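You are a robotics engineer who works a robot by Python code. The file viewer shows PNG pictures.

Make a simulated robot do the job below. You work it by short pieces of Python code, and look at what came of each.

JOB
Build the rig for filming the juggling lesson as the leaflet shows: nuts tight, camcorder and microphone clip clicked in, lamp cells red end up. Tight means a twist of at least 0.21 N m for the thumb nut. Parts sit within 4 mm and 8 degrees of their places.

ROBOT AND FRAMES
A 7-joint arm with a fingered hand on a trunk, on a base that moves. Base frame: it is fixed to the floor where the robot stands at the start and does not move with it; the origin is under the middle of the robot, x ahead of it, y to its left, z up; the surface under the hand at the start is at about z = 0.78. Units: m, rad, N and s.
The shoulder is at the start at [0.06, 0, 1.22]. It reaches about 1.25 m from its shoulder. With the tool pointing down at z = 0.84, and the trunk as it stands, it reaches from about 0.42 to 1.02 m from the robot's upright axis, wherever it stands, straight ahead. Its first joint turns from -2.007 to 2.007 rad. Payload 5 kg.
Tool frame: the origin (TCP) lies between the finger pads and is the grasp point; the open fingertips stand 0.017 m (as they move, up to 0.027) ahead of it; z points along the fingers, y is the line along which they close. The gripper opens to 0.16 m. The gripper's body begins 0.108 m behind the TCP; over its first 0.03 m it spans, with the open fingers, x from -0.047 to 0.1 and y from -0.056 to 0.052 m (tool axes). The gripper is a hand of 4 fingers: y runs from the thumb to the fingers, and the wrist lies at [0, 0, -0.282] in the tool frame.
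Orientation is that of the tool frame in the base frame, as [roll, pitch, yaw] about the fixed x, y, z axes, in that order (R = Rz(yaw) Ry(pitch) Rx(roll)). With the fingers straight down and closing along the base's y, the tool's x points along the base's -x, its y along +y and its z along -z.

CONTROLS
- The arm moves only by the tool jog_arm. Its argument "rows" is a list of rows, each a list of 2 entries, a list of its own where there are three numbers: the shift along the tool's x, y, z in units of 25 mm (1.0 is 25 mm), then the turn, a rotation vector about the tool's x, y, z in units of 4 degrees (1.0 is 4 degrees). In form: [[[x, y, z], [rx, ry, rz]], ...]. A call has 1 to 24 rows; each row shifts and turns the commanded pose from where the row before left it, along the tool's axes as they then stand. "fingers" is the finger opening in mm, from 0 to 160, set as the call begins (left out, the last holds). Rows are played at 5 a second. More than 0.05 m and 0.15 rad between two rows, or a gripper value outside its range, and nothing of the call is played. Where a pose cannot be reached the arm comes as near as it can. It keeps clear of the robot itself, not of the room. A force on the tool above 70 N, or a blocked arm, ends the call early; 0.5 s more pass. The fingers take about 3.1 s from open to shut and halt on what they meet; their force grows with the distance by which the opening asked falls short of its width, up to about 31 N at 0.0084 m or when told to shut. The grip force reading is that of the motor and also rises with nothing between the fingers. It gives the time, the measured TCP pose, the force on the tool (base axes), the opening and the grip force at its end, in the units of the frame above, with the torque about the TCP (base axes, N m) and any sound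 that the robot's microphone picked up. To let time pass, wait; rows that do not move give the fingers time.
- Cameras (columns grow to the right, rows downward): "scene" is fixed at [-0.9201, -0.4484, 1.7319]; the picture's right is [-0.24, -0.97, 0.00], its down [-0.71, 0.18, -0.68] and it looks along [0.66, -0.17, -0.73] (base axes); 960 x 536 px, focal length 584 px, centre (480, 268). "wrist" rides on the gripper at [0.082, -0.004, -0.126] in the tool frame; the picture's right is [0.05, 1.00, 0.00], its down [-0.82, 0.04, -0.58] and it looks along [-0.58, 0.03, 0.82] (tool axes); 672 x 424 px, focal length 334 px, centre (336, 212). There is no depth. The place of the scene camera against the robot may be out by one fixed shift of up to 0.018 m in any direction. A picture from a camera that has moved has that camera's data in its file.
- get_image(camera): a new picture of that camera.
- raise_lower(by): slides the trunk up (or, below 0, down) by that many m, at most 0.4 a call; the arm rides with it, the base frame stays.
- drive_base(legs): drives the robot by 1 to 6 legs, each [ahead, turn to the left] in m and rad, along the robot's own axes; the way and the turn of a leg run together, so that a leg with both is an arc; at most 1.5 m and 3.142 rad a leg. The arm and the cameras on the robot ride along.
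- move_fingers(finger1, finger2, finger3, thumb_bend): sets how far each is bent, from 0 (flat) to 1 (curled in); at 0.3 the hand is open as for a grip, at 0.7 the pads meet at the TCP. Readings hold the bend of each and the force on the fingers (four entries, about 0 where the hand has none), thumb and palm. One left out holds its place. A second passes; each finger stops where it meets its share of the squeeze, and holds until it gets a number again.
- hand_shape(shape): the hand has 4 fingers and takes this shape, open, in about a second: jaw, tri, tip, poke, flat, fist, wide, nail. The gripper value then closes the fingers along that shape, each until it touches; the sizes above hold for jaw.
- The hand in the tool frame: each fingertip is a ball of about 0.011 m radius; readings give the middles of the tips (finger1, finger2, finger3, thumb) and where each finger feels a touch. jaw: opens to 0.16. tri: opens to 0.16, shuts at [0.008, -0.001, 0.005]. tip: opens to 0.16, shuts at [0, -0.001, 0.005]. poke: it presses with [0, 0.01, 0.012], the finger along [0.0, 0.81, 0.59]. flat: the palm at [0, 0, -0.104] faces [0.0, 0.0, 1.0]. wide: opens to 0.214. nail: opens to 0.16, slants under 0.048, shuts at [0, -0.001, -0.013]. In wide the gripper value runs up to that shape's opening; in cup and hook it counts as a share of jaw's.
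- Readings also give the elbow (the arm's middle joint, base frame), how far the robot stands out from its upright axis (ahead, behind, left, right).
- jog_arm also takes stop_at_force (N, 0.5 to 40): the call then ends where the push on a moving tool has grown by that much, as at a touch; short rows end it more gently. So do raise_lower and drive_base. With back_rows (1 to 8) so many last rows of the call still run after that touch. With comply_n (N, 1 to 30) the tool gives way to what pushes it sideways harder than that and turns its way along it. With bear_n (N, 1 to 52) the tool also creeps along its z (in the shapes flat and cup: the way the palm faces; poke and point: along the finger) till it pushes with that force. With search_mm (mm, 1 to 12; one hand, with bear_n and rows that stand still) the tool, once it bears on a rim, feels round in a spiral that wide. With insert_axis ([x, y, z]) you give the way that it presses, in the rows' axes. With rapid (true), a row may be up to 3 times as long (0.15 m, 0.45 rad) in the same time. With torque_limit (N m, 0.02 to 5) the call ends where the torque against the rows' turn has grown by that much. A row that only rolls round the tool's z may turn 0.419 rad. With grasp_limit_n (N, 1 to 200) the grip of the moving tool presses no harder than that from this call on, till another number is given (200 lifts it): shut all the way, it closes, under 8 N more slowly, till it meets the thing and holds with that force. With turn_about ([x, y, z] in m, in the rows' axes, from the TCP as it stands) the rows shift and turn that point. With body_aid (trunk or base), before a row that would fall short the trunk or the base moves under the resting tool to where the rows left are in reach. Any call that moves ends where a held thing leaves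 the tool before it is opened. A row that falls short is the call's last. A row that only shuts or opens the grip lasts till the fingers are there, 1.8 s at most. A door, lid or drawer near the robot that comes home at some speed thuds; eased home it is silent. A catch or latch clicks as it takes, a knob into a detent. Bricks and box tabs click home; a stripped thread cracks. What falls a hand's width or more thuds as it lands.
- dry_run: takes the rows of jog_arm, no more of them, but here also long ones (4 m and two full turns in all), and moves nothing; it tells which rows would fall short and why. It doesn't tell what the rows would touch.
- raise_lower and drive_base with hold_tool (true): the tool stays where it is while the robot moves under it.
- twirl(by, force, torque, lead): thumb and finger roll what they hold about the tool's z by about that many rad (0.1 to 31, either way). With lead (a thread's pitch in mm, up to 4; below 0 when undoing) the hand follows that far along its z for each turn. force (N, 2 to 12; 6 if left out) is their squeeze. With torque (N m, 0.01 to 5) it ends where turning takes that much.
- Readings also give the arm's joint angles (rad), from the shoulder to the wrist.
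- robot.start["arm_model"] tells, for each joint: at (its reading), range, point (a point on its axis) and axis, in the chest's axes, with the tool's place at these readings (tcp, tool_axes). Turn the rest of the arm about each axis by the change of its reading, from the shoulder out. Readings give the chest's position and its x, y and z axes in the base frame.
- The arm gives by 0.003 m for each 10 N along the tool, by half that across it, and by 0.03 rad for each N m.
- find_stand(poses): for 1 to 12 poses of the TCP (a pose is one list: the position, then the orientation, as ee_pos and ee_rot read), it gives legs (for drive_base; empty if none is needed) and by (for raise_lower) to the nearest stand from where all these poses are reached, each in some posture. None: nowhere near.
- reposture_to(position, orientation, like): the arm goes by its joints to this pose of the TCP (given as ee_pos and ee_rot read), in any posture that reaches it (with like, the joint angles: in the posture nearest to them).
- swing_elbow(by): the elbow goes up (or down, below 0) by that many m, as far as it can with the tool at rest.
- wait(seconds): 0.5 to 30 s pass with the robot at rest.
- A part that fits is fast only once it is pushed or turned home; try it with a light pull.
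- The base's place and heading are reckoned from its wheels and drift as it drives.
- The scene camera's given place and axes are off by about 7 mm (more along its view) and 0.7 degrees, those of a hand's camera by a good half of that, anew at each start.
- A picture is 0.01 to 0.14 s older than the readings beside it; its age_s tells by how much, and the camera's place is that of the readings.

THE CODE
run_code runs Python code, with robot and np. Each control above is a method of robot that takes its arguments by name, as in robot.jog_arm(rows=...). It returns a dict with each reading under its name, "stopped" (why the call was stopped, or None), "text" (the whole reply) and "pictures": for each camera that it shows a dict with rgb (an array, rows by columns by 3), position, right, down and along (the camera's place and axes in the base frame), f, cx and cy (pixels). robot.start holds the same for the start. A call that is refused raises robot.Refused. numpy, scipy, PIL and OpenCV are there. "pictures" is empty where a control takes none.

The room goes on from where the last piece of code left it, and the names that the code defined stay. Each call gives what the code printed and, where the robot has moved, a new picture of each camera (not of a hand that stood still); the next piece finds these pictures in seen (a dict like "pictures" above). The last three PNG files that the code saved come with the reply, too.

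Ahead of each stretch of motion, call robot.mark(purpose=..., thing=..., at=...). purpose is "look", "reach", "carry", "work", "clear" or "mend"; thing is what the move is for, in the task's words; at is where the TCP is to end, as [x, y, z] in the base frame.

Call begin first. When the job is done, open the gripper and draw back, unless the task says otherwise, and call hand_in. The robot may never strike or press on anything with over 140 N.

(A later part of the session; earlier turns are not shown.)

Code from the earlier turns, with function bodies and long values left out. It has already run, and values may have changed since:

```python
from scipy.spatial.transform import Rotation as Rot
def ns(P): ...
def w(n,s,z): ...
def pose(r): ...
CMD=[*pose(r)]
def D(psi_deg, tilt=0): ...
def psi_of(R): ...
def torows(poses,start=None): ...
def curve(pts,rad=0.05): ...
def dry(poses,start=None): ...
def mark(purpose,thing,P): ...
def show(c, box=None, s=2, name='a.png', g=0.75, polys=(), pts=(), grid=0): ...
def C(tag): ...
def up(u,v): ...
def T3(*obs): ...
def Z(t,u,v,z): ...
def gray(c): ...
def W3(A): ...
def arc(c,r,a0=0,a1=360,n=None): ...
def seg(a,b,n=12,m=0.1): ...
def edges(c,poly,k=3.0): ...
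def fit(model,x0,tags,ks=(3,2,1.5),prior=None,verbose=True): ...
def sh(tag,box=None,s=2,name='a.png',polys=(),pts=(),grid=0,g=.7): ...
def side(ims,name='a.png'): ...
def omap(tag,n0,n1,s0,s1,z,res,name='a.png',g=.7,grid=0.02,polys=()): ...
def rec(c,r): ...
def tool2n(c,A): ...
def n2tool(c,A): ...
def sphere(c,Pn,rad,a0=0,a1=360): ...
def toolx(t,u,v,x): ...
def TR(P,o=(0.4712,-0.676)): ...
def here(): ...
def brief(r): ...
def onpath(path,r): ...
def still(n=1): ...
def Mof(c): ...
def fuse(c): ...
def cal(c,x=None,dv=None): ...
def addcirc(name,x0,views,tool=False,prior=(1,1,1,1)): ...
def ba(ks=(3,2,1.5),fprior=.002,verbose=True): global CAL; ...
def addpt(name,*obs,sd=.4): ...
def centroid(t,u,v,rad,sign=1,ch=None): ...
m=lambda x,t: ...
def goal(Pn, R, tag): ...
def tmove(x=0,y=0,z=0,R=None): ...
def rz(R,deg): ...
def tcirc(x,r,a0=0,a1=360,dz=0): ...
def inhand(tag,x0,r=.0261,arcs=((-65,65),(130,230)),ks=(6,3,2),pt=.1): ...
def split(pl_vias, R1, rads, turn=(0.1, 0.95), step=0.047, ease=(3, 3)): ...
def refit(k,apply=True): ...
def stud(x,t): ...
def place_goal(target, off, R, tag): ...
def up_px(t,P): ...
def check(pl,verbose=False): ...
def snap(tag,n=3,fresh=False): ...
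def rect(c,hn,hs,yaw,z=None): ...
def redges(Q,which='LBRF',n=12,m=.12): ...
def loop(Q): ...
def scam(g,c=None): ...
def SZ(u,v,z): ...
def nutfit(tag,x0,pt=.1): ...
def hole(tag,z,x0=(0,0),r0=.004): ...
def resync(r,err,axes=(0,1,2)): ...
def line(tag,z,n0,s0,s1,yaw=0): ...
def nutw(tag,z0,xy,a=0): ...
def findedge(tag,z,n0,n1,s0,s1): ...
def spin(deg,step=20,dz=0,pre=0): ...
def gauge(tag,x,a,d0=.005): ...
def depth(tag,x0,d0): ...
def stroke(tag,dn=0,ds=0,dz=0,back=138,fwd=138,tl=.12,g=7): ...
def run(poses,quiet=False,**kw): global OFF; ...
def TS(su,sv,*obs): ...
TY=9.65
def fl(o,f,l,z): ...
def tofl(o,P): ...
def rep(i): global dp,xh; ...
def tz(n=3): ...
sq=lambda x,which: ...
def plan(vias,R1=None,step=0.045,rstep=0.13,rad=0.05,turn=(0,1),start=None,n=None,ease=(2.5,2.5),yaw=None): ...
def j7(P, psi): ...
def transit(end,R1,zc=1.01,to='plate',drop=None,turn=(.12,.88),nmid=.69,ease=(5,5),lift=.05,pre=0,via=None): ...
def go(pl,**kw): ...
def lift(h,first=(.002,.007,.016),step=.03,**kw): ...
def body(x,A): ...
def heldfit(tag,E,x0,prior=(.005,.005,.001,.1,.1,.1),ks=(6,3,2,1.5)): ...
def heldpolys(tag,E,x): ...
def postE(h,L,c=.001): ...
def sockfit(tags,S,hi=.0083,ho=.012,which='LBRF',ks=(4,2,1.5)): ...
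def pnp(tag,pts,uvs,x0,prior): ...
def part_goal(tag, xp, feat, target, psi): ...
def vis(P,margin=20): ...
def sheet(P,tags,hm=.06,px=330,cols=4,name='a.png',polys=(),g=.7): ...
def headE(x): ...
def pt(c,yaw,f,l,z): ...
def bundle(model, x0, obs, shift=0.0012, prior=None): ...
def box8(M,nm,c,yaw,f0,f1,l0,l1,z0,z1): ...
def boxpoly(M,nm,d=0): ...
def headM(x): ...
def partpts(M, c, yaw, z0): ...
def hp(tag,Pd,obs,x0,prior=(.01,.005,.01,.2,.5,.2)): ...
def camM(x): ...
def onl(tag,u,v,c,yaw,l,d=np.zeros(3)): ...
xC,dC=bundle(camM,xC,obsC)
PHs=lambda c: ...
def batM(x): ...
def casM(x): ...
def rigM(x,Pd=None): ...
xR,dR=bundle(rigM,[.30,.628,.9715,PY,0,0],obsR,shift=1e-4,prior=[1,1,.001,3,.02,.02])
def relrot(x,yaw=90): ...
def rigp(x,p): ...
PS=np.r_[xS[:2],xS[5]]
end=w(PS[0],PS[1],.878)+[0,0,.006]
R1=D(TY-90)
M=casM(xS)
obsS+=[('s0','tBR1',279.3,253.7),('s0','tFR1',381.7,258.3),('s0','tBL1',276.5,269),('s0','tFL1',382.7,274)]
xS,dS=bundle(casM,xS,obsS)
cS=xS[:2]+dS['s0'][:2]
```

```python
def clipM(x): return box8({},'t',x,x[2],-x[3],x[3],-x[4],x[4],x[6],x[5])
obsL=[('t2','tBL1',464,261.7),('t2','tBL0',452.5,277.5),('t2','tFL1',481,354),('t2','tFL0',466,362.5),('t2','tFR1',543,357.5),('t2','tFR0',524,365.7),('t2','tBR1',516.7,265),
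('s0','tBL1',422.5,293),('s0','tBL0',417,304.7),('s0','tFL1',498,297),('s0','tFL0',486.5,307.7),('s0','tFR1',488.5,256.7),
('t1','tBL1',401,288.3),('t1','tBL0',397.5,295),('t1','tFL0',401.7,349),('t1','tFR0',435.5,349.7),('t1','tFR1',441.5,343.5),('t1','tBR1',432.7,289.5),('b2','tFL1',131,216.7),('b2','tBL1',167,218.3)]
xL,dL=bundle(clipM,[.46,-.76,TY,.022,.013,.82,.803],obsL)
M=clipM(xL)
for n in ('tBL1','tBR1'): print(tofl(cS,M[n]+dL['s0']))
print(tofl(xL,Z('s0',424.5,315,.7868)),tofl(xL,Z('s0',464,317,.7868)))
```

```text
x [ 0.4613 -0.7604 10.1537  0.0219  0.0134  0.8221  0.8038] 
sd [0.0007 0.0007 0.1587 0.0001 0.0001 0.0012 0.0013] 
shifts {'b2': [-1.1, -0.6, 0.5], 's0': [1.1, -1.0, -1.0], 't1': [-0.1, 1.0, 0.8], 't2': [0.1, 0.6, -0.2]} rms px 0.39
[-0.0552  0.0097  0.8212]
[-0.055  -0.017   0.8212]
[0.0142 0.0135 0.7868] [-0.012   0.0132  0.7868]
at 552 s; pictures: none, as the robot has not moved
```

```python
Rg0=D(xS[2]-90)@Rot.from_rotvec([-.024,0,0]).as_matrix()
Pg,Rg=place_goal(pt(cS,xS[2],.0005,-.0012,.8282),[0,-.0005,.005],Rg0,'s0')
mark('reach','cassette',Pg)
r=run(plan([Pg+[0,0,.025],Pg+[0,0,.008]],Rg,step=.014,rad=.012,turn=(0,.5),ease=(2.5,1.2))+[(Pg+[0,0,.003],Rg),(Pg,Rg)])
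snap('s1')
SP=partpts(casM(xS),xS,xS[2],xS[5])
M=casM(xS); sh('s1',(230,170,450,310),6,'a.png',polys=boxpoly(M,'t',dS['s0']),grid=10)
print(n2tool(C('s1'),np.r_[cS,xS[5]+dS['s0'][2]]))
```

```text
t553.7 nsz [ 0.5369 -0.7457  0.8321] psi -79.5 err [-3.1  0.6 -5.5] rot [ 0. -1.  0.] F [ 0.5 -1.  -0.8] T [-0.    0.01  0.04] gap 0.0677 grip 0.1 ff [0.0, 0.0, 0.0, 0.0, 0.1, 0.0]
[ 0.0008  0.0017 -0.0011]
at 554 s; pictures: scene, wrist, a.png
```

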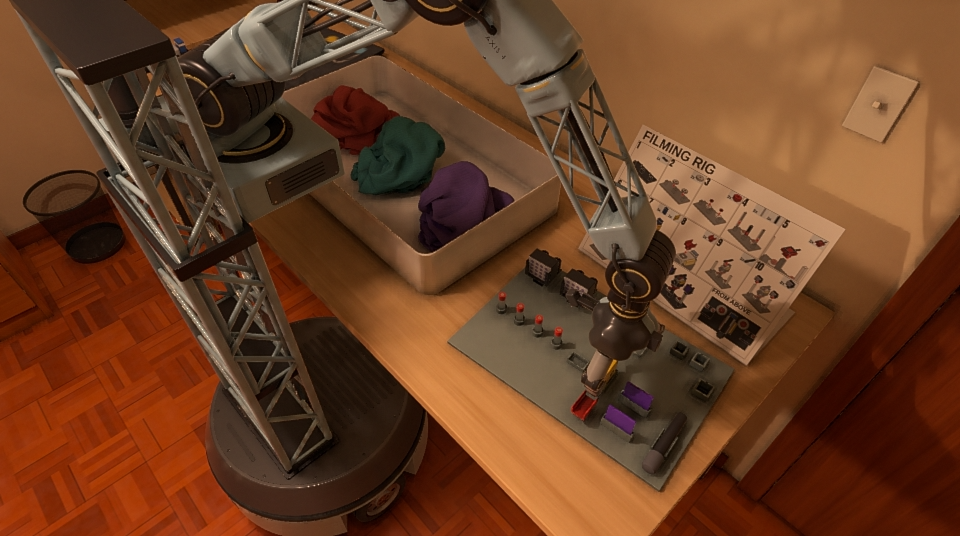

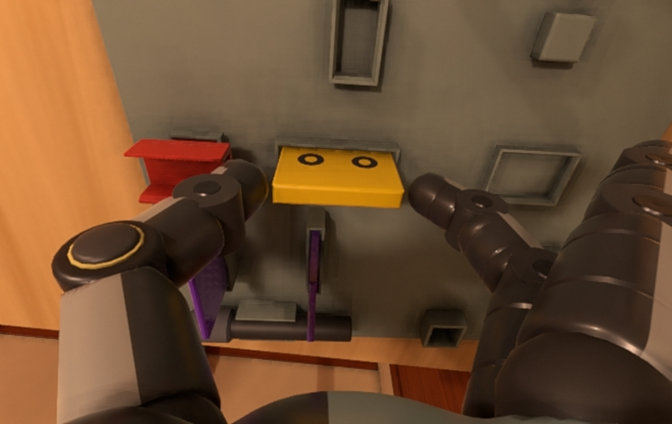

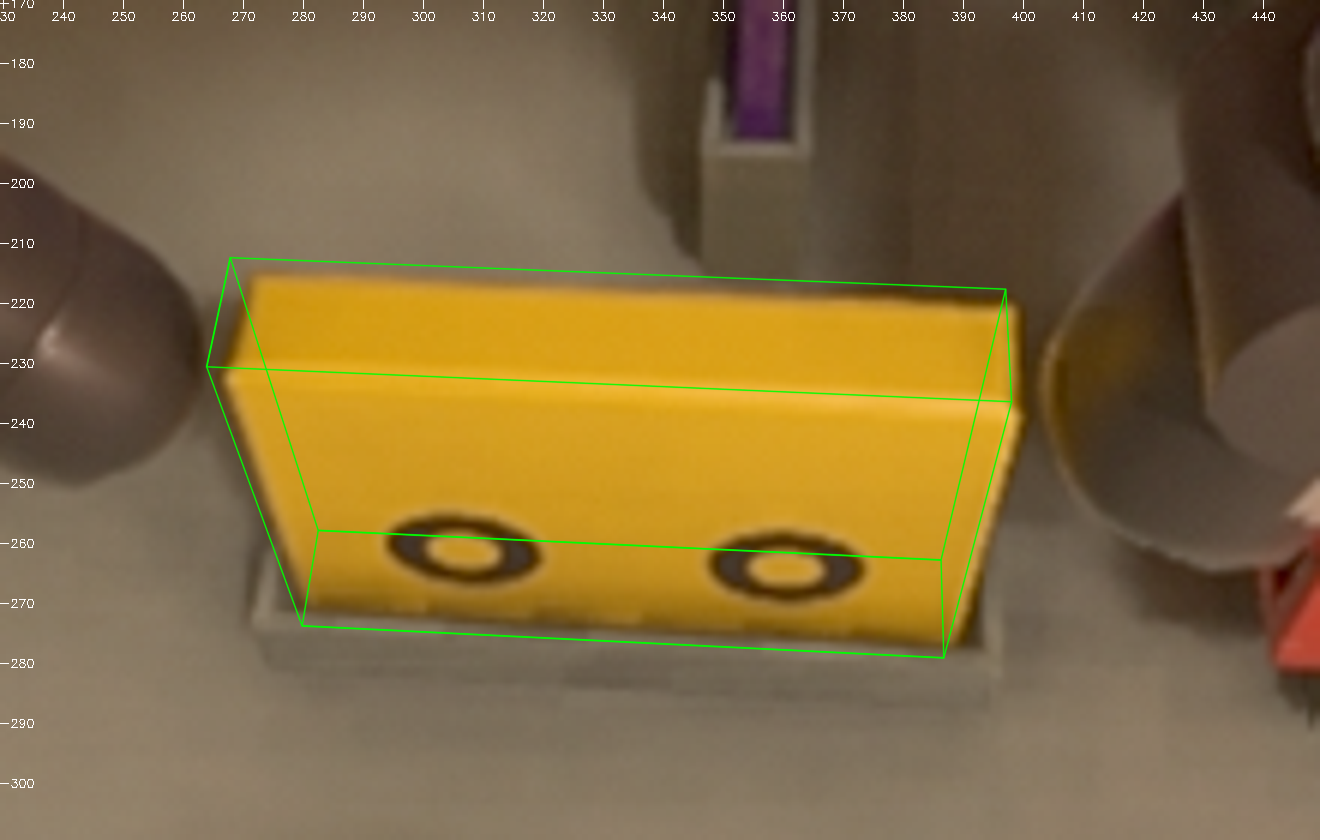

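```python
mark('carry','cassette',CMD[0]+[0,0,.05])
Pq=tmove(.0002,.001,.0005)
r=run([(Pq,CMD[1])]*5,fingers=0,grasp_limit_n=16)
if r['finger forces'][1]<7: r=run(still(2))
r=lift(.05)
snap('s2')
sh('s2',(255,195,415,300),8,'a.png',grid=5)
```

```text
t555.2 nsz [ 0.5385 -0.7448  0.8325] psi -79.6 err [-2.5  1.1 -4.7] rot [ 2. -1.  2.] F [-2.   0.5 -1.4] T [-0.01  0.02 -0.04] gap 0.0547 grip 15.7 ff [0.0, 14.6, 0.0, 0.1, 15.5, 0.1]
   > mean force: [-0.41, 0.78, 0.11]
   > touch: [-, [-0.0005, 0.029, 0.0055], -, [0.0001, -0.0312, 0.0033]]
t556.7 nsz [ 0.5395 -0.746   0.8808] psi -79.6 err [-1.4 -0.1 -6.4] rot [ 2. -2.  2.] F [ 0.1 -0.  -0.1] T [ 0.01  0.   -0.02] gap 0.0547 grip 16.1 ff [0.0, 14.6, 0.0, 0.0, 14.7, 0.0]
   > touch: [-, [-0.0001, 0.0284, 0.0066], -, [-0.0008, -0.0298, 0.004]]
at 557 s; pictures: scene, wrist, a.png
```

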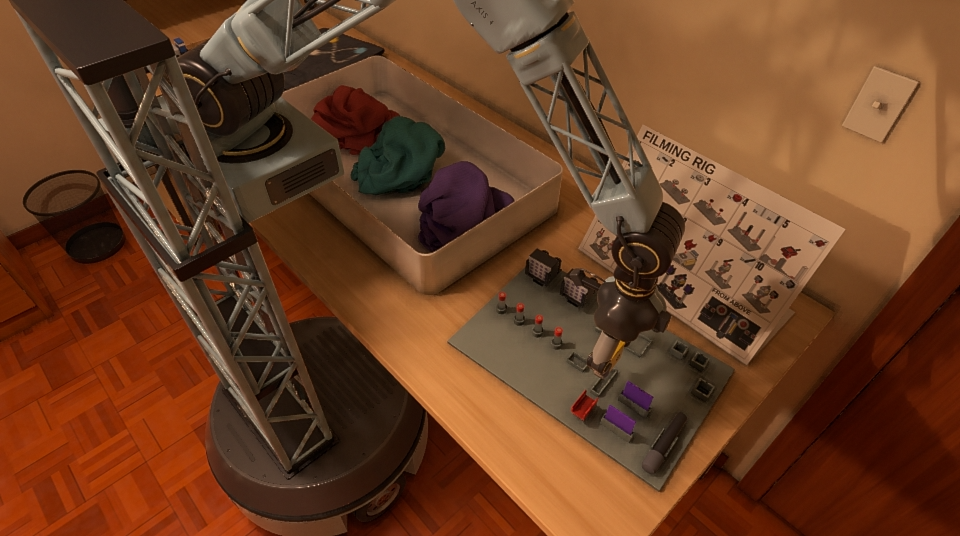

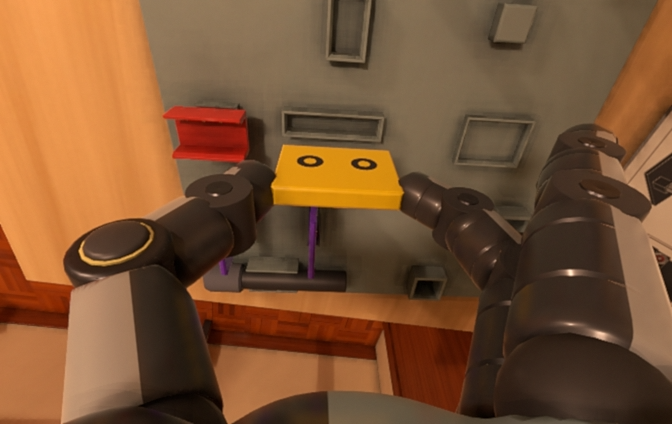

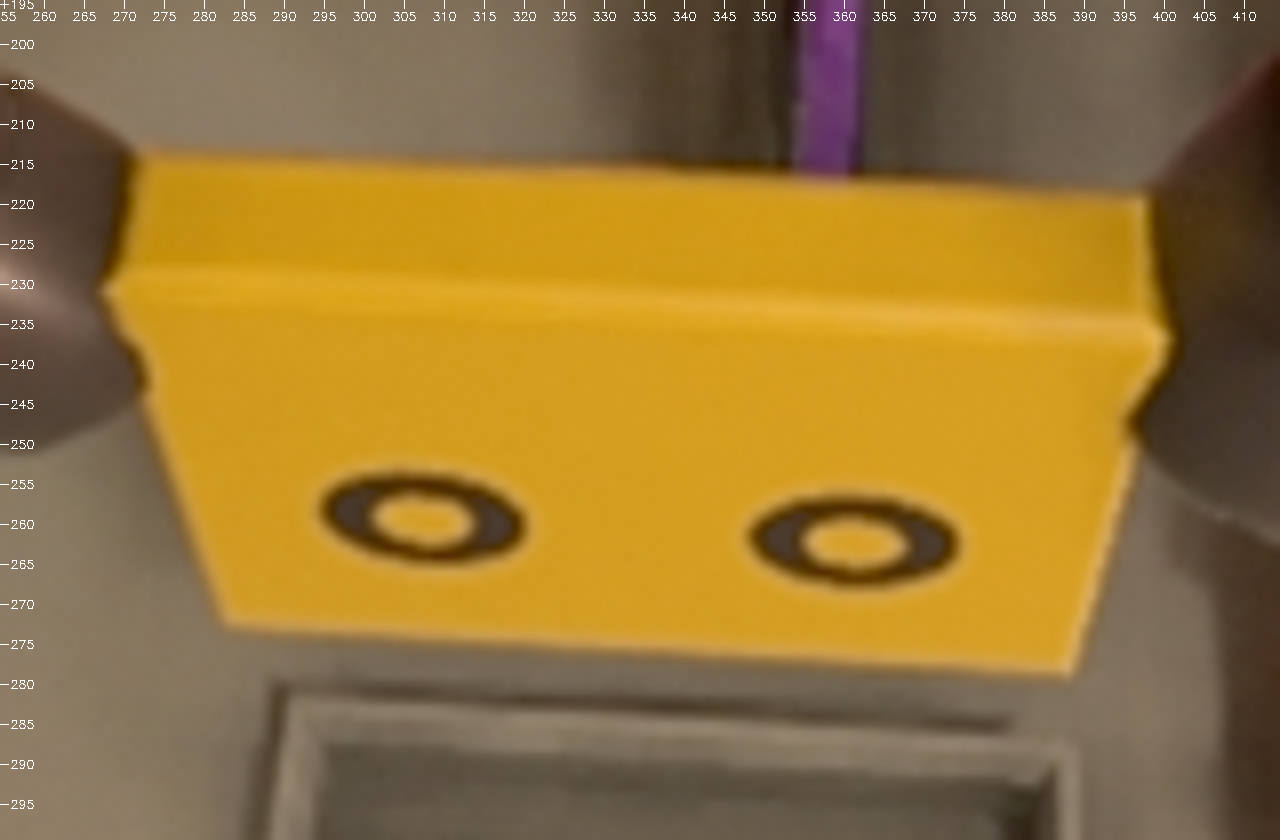

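```python
obs2=[('tBR1',271,213),('tFR1',399,218.3),('tBL1',267,230.7),('tFL1',401,237),('tBL0',282.3,273),('tFL0',388.7,279.3)]
xs2=hp('s2',SP,obs2,[.001,0,0,.02,0,0],(.01,.01,.002,.1,.1,.1))
cf=[0,0,SP['tFL0'][2]]
ck_=[(xC[16]-xC[9])/2,(xC[14]+xC[15])/2,xC[7]-xC[18]]; print(ck_,rigp(xR,ck_))
Pg,Rg=part_goal('s2',xs2,cf,rigp(xR,ck_)+[0,-.006,.030],xR[3]-90)
print(ns(Pg))
mark('carry','cassette',Pg)
r=go(transit(Pg,Rg,zc=1.065,to='plate',drop=.03,lift=.01,nmid=.62))
snap('s3')
k=C('s3'); Mh={n:tool2n(k,body(xs2,p)) for n,p in SP.items()}; M=rigM(xR)
sh('s3',(230,195,440,400),5,'a.png',polys=boxpoly(Mh,'t')+boxpoly(M,'s')+boxpoly(M,'c')+boxpoly(M,'b'),grid=10)
```

```text
pnp [ 0.0004  0.0004 -0.0002  0.0228 -0.007   0.0043] [ 0.   0.3 -0.5 -0.1 -0.1 -0.1  0.5 -0.1 -0.  -0.3  0.   0.3]
[np.float64(-0.0290265809188761), np.float64(0.0017047403708903806), np.float64(0.015739574993905325)] [0.3022 0.5987 0.9554]
[0.3036 0.5931 1.0373]
yaw -9, j7 -79 -> 83
t562.5 nsz [0.3084 0.5953 1.0319] psi -88.3 err [ 4.8  2.2 -5.4] rot [ 0. -2.  1.] F [ 0.5 -0.1  0.4] T [ 0.01 -0.   -0.02] gap 0.0539 grip 16.2 ff [0.0, 13.9, 0.0, 0.1, 13.9, 0.0]
   > touch: [-, [-0.0005, 0.0302, 0.0062], -, [0.0003, -0.0306, 0.0029]]
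   joints [-1.112, 0.663, 0.452, 1.717, -0.401, 0.841, 1.768]
at 562 s; pictures: scene, wrist, a.png
```

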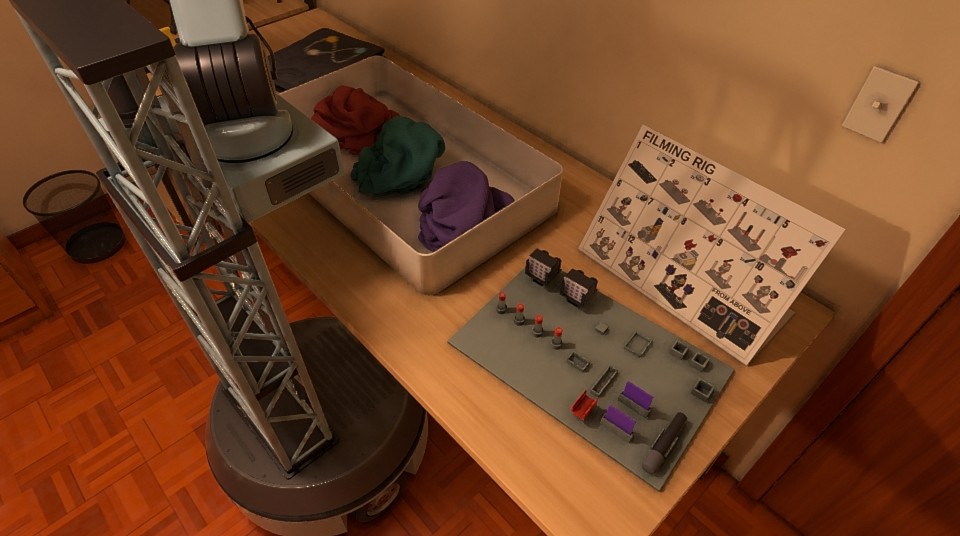

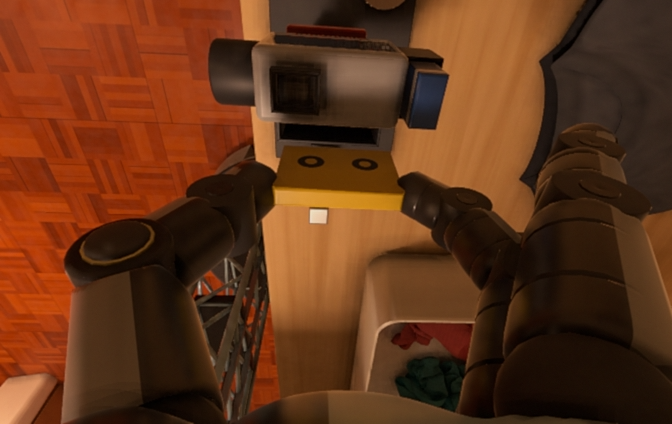

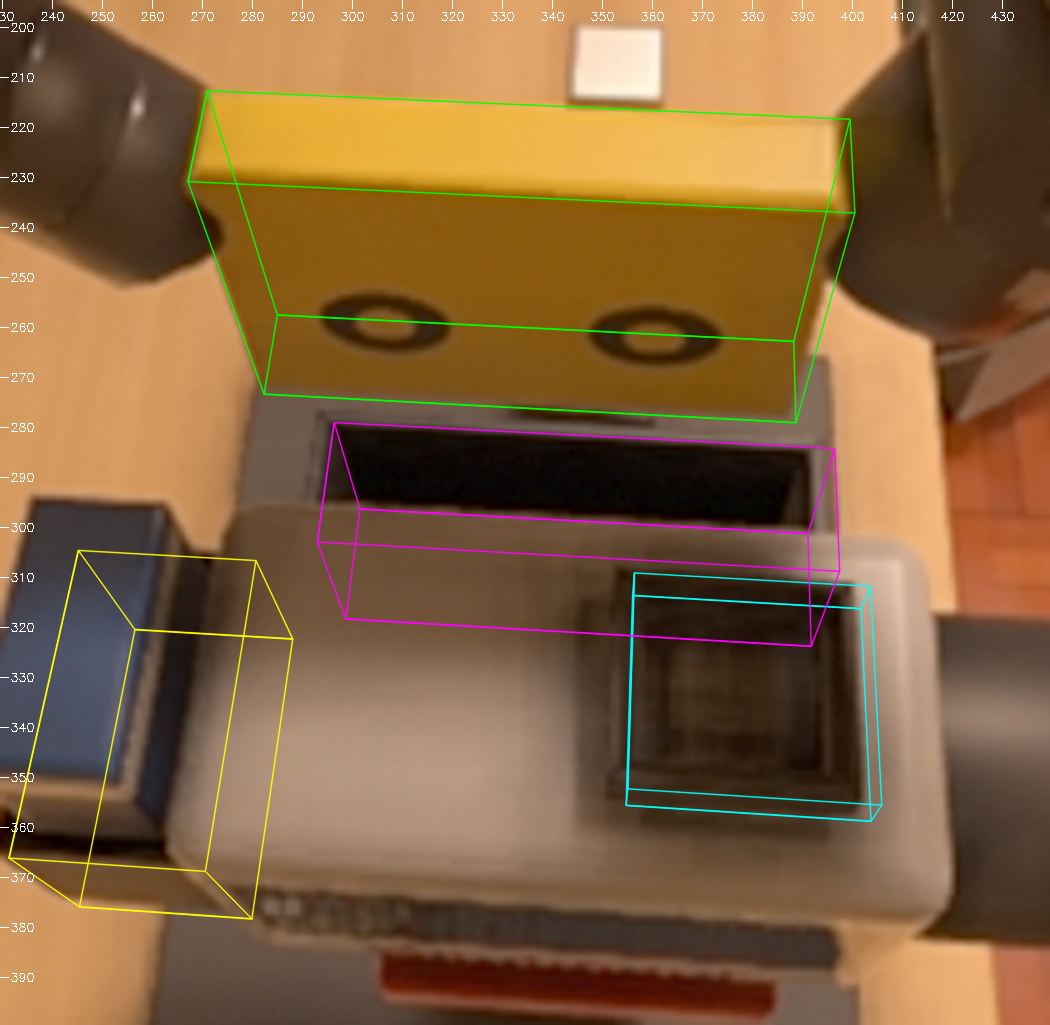

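```python
sh('s3',(275,260,425,370),9,'a.png',grid=5,g=.45)
```

```text
at 562 s; pictures: a.png
```

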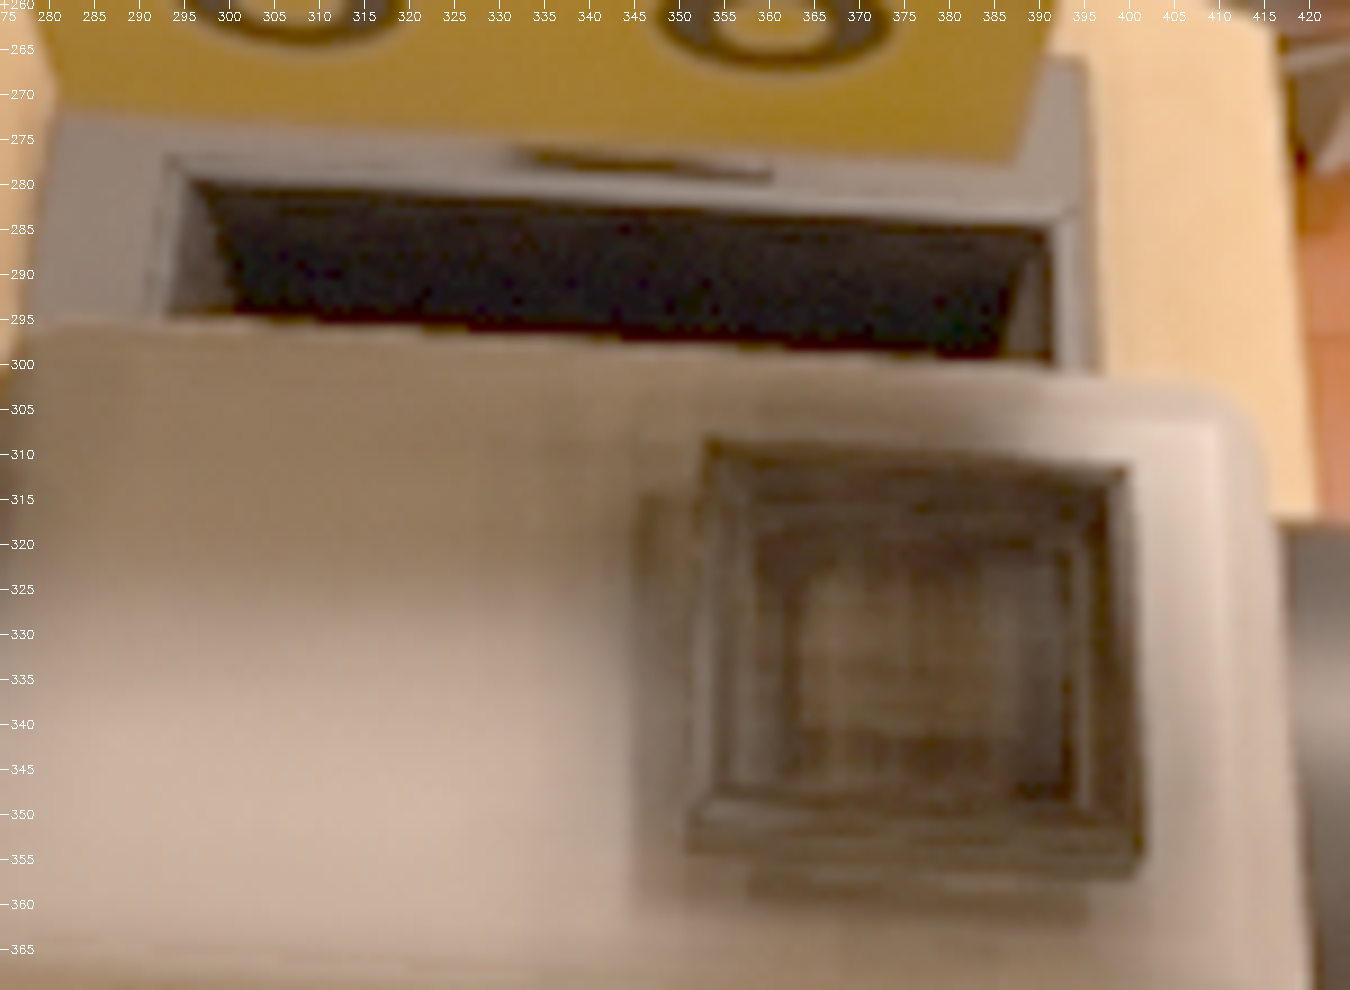

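```python
xR3,_=bundle(rigM,xR,[('s3','cBR1',292.7,276.5),('s3','cFR1',394.5,282.3),('s3','sBR1',352.7,308),('s3','sFR1',400,311.2),('s3','sBL1',350.8,351),('s3','sFL1',402,354.5)],shift=1e-4,prior=[1,1,.0007,3,.015,.015])
xs3=hp('s3',SP,[('tBR1',270.7,212.7),('tFR1',398.5,218),('tBL1',266.7,230.5),('tFL1',400.3,236.7),('tBL0',281,272.3),('tFL0',387.3,278)],xs2,(.01,.01,.001,.1,.1,.1))
PKc=rigp(xR3,ck_); print(PKc)
Pg,Rg=part_goal('s3',xs3,cf,PKc+[0,0,.005],xR3[3]-90)
print(ns(Pg)-ns(CMD[0]),Rot.from_matrix(CMD[1].T@Rg).as_rotvec())
r=run(plan([Pg+W3([0,-.0015,.016]),Pg],Rg,step=.01,rad=.006))
snap('s4')
k=C('s4'); Mh={n:tool2n(k,body(xs3,p)) for n,p in SP.items()}; M=rigM(xR3)
print(tool2n(k,body(xs3,cf)))
sh('s4',(230,195,440,360),6,'a.png',polys=boxpoly(Mh,'t')+boxpoly(M,'s')+boxpoly(M,'c'),grid=10,g=.5)
```

```text
x [ 0.302   0.6271  0.972   1.049   0.005  -0.011 ] 
sd [0.0002 0.0002 0.0006 0.2386 0.0076 0.0071] 
shifts {'s3': [0.0, -0.0, 0.0]} rms px 0.37
pnp [ 0.0002  0.0006 -0.      0.0093 -0.0154 -0.005 ] [ 0.2  0.3 -0.4 -0.  -0.1 -0.1  0.3 -0.1 -0.1 -0.2  0.1  0.1]
[0.3042 0.598  0.9565]
[-0.0042  0.0029 -0.0235] [0.0142 0.0076 0.016 ]
t563.7 nsz [0.3026 0.5978 1.0053] psi -89.6 err [ 3.1  1.8 -8.5] rot [2. 4. 8.] F [ 0.1  0.  -0.6] T [ 0.02  0.01 -0.02] gap 0.0539 grip 16.6 ff [0.0, 14.0, 0.1, 0.0, 13.9, 0.0]
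   > touch: [-, [-0.0002, 0.0306, 0.006], -, [-0.0003, -0.0307, 0.0036]]
[0.3029 0.5985 0.9596]
at 564 s; pictures: scene, wrist, a.png
```

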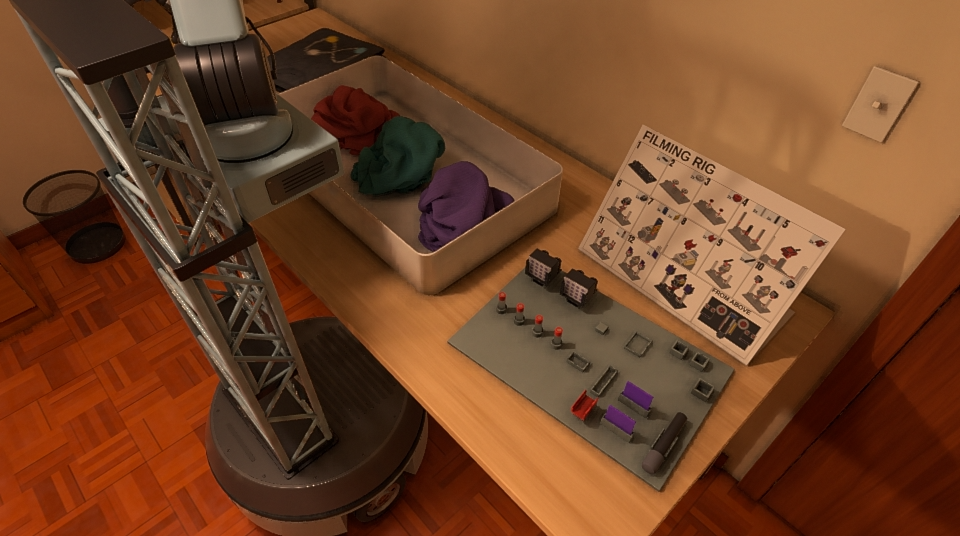

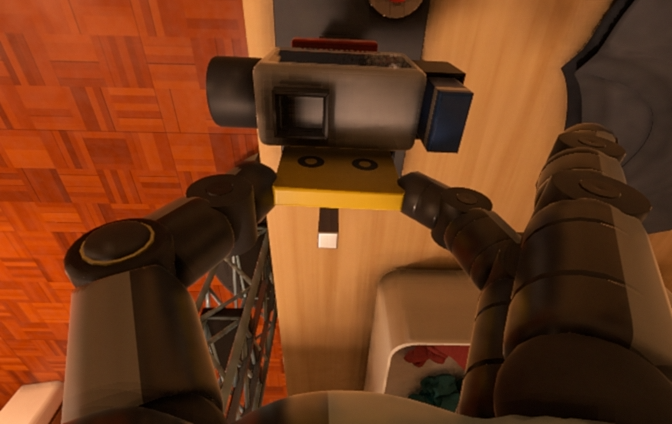

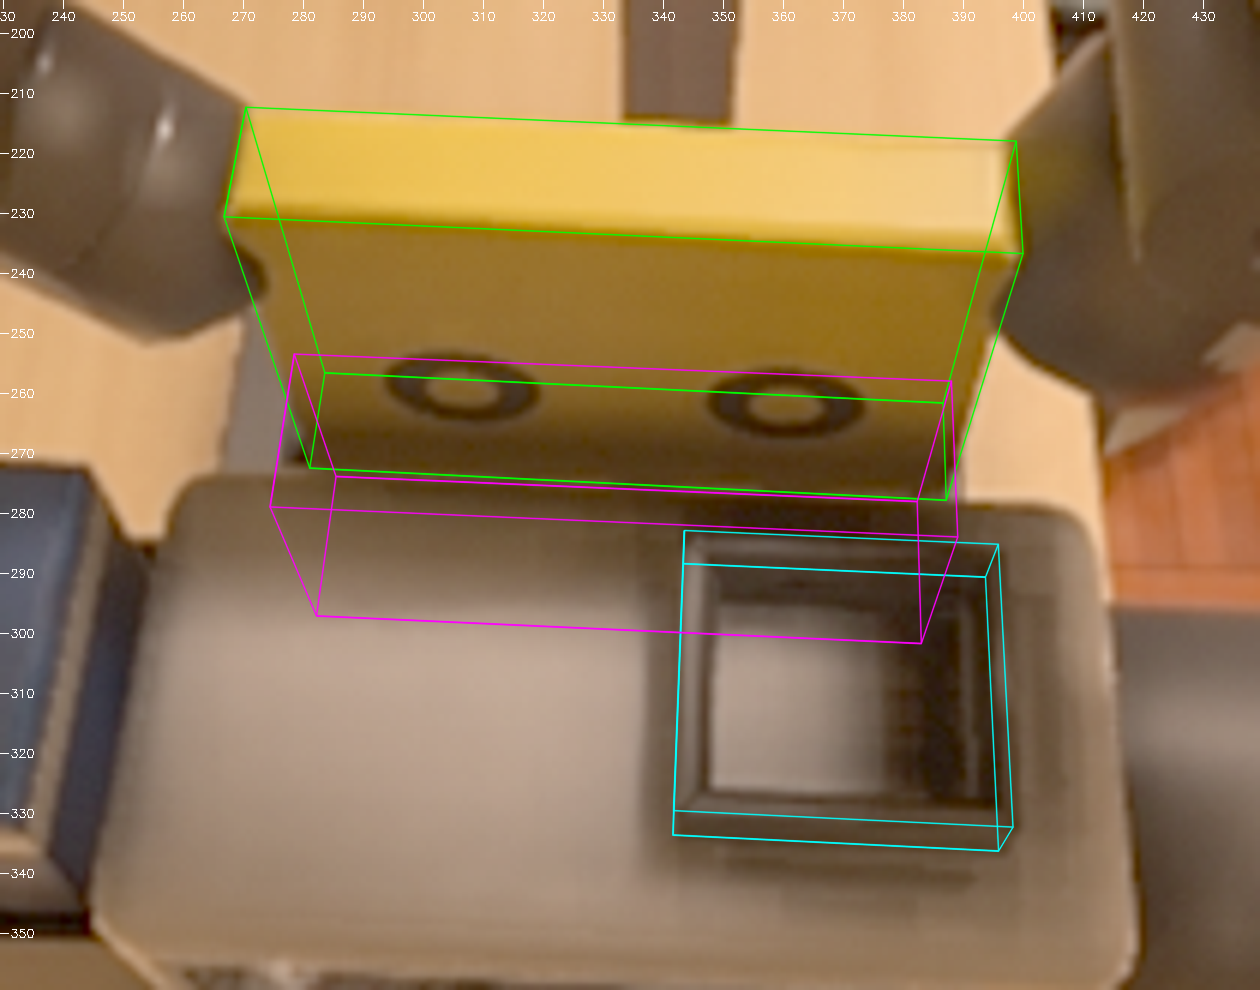

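```python
P0=CMD[0]+W3([.0011,-.0004,0]); R=CMD[1]
mark('carry','cassette',P0+[0,0,-.023])
r=run([(P0+[0,0,-d],R) for d in (.001,.003,.006,.010,.014,.018,.021,.0235)],stop_at_force=2.5)
snap('s5'); k=C('s5'); print(tool2n(k,body(xs3,cf)))
Mh={n:tool2n(k,body(xs3,p)) for n,p in SP.items()}
sh('s5',(230,195,440,360),5,'a.png',polys=boxpoly(Mh,'t')+boxpoly(M,'s')+boxpoly(M,'c'),grid=10,g=.5)
```

```text
t565.6 nsz [0.3039 0.5979 0.984 ] psi -89.3 err [ 3.3  2.3 -6.3] rot [-0. -1.  3.] F [ 0.2 -0.5 -0.3] T [0.01 0.03 0.01] gap 0.0539 grip 16.2 ff [0.1, 14.1, 0.0, 0.0, 14.9, 0.0]
   > touch: [-, [0.0001, 0.0301, 0.0061], -, [-0.0007, -0.031, 0.0036]]
[0.3037 0.5981 0.9373]
at 566 s; pictures: scene, wrist, a.png
```

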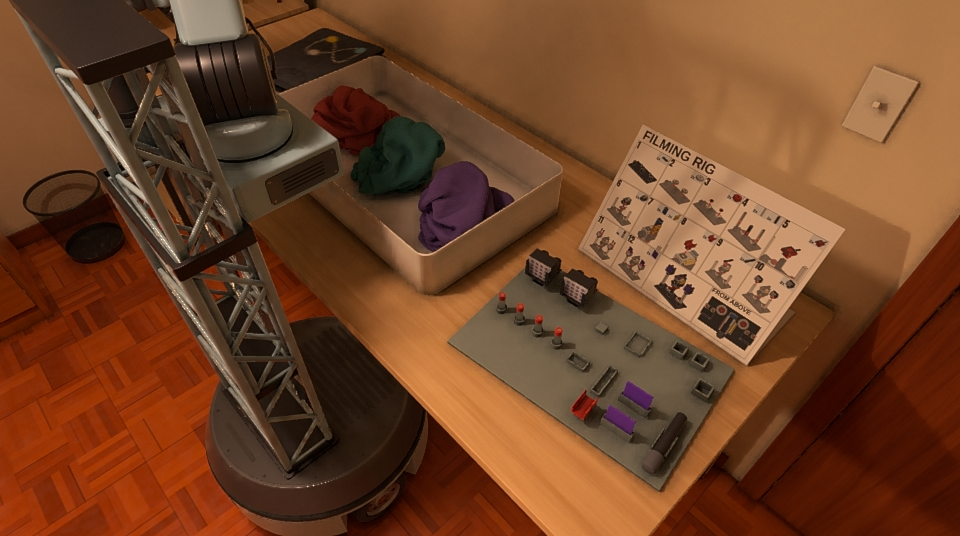

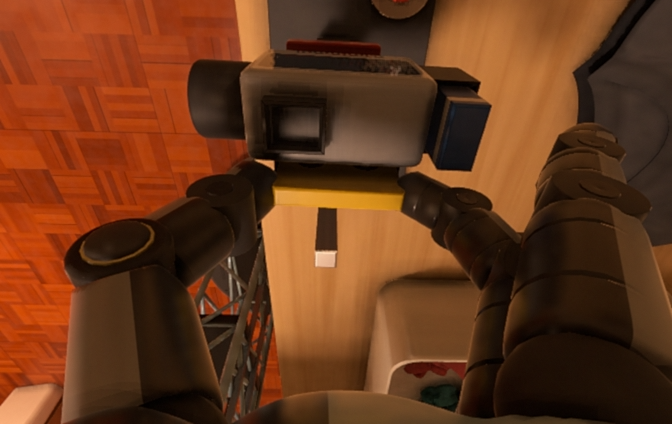

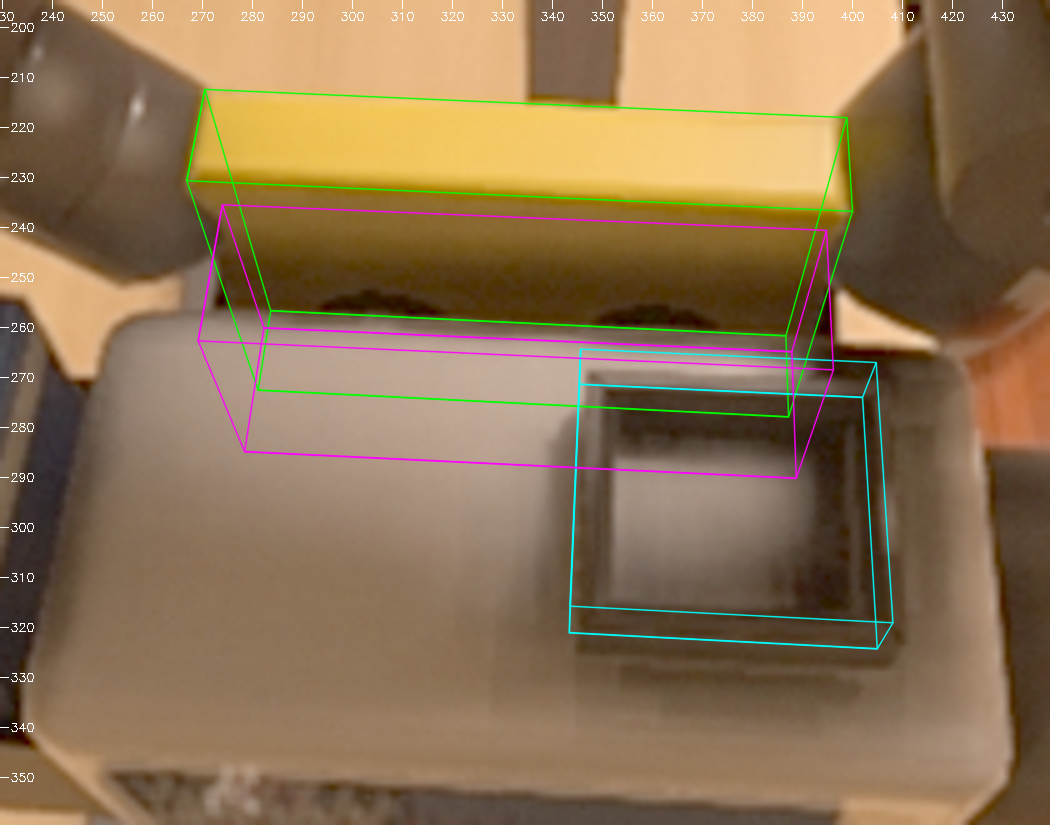

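```python
mark('clear','cassette',CMD[0]+[0,0,.04])
r=run(still(1),fingers=68)
snap('s6'); k=C('s6')
xx=xs3.copy(); xx[2]+=.0095
Mh={n:tool2n(k,body(xx,p)) for n,p in SP.items()}
sh('s6',(230,195,440,360),6,'a.png',polys=boxpoly(Mh,'t'),grid=10,g=.5)
side([sh(t,(np.array([.46,-.76,.80]),(h,h)),280/h,None,grid=10) for t,h in (('s1',60),('s2',52))],'b.png')
```

```text
t567.1 nsz [0.3039 0.598  0.9842] psi -89.3 err [ 3.4  2.4 -6.1] rot [-0.  1.  3.] F [ 0.4 -0.9 -0.7] T [-0.   -0.02 -0.02] gap 0.0716 grip 0.1 ff [0.0, 0.1, 0.0, 0.0, 0.0, 0.1]
   > mean force: [-0.53, -0.17, 0.2]
at 567 s; pictures: scene, wrist, a.png, b.png
```

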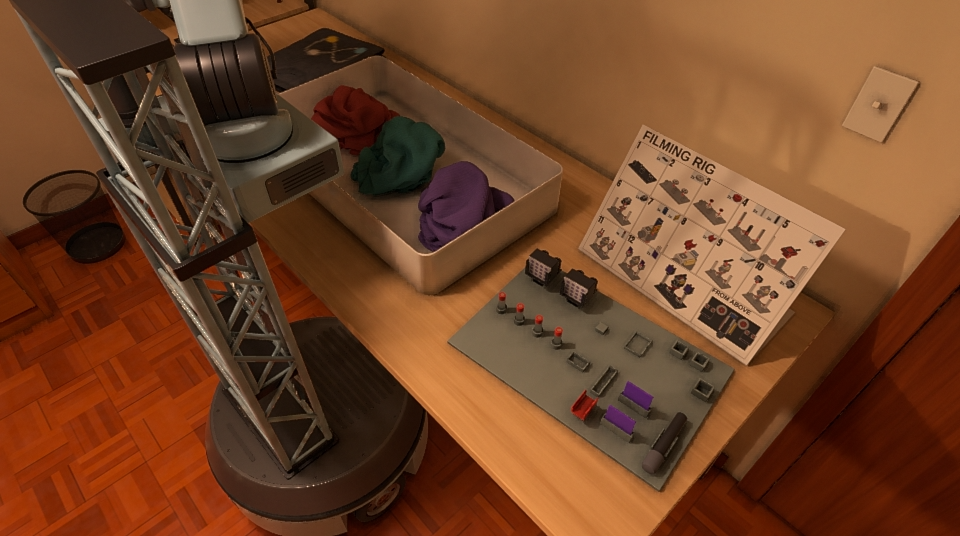

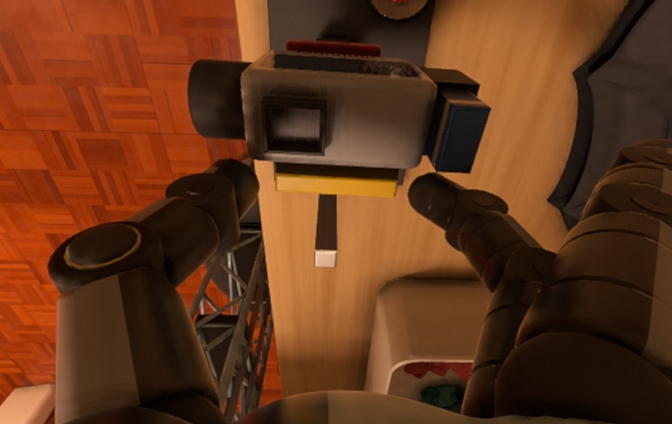

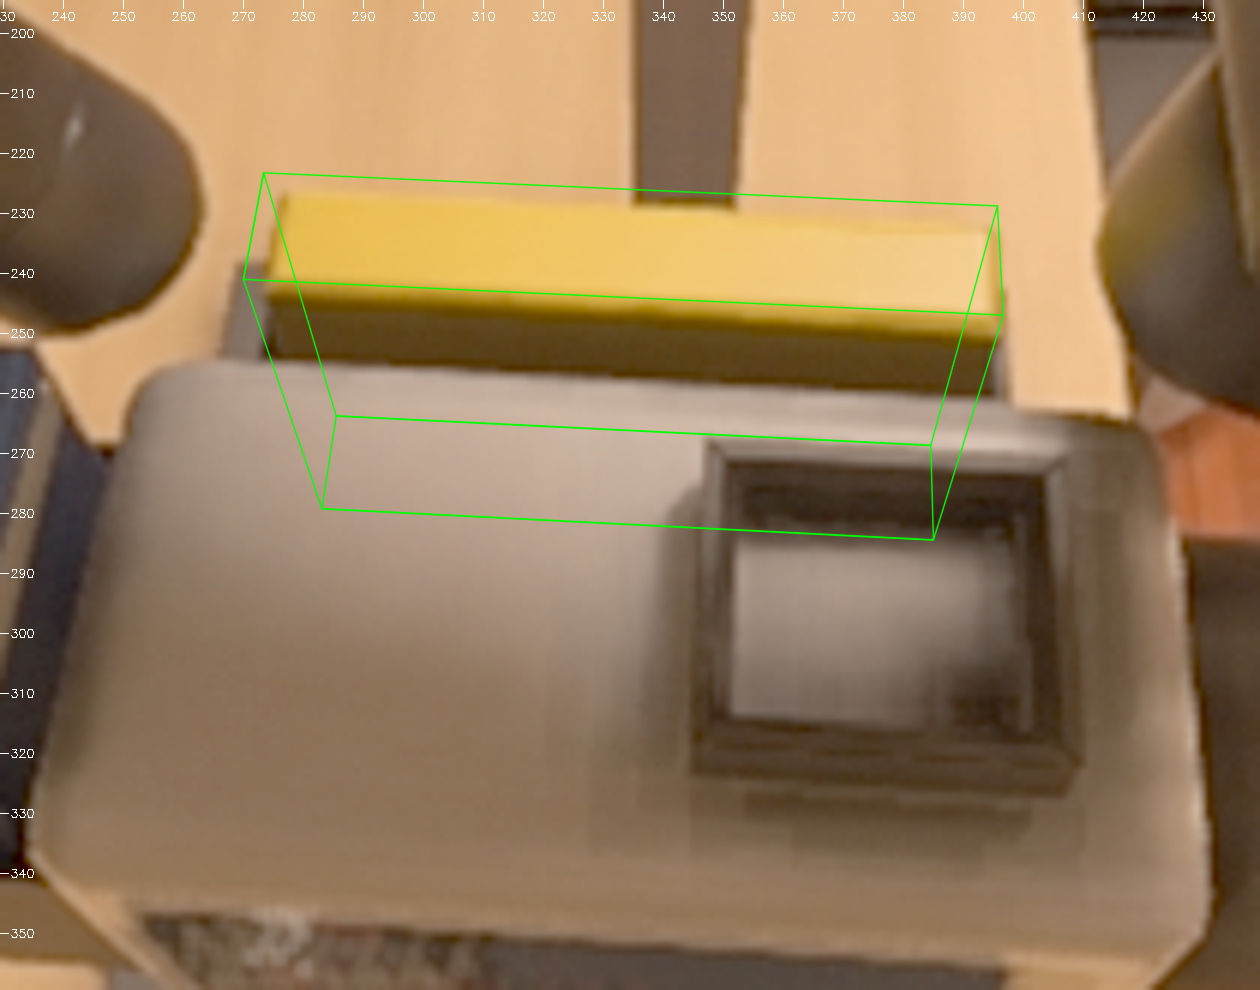

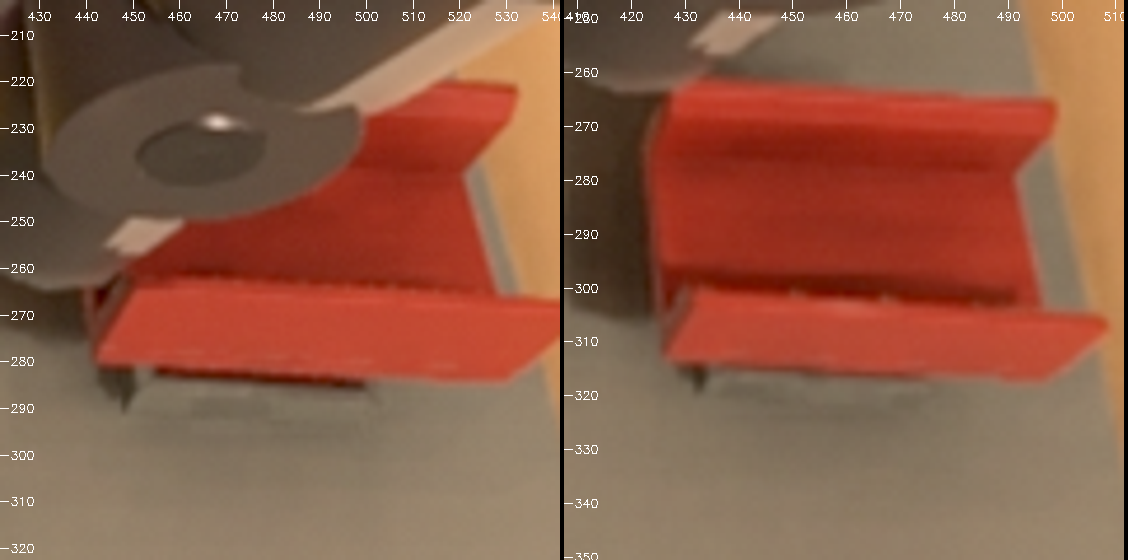

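```python
print([v[0] for v in vis([.478,-.82,.835],30)])
sh('e2',(520,250,672,424),5,'a.png',grid=10)
sh('t1',(410,215,560,345),7,'b.png',grid=10)
side([sh('k0',(100,170,230,275),5,None,grid=10),sh('b0',(60,215,200,320),5,None,grid=10)],'c.png')
```

```text
['t1', 'm1', 'm2', 'm3', 'm4', 'm5', 'm6', 'a0', 'a3', 'b0', 'b1', 'b2', 'k0', 'k1', 'k2', 'h0', 'h3', 's0', 's1', 's2']
at 567 s; pictures: a.png, b.png, c.png
```

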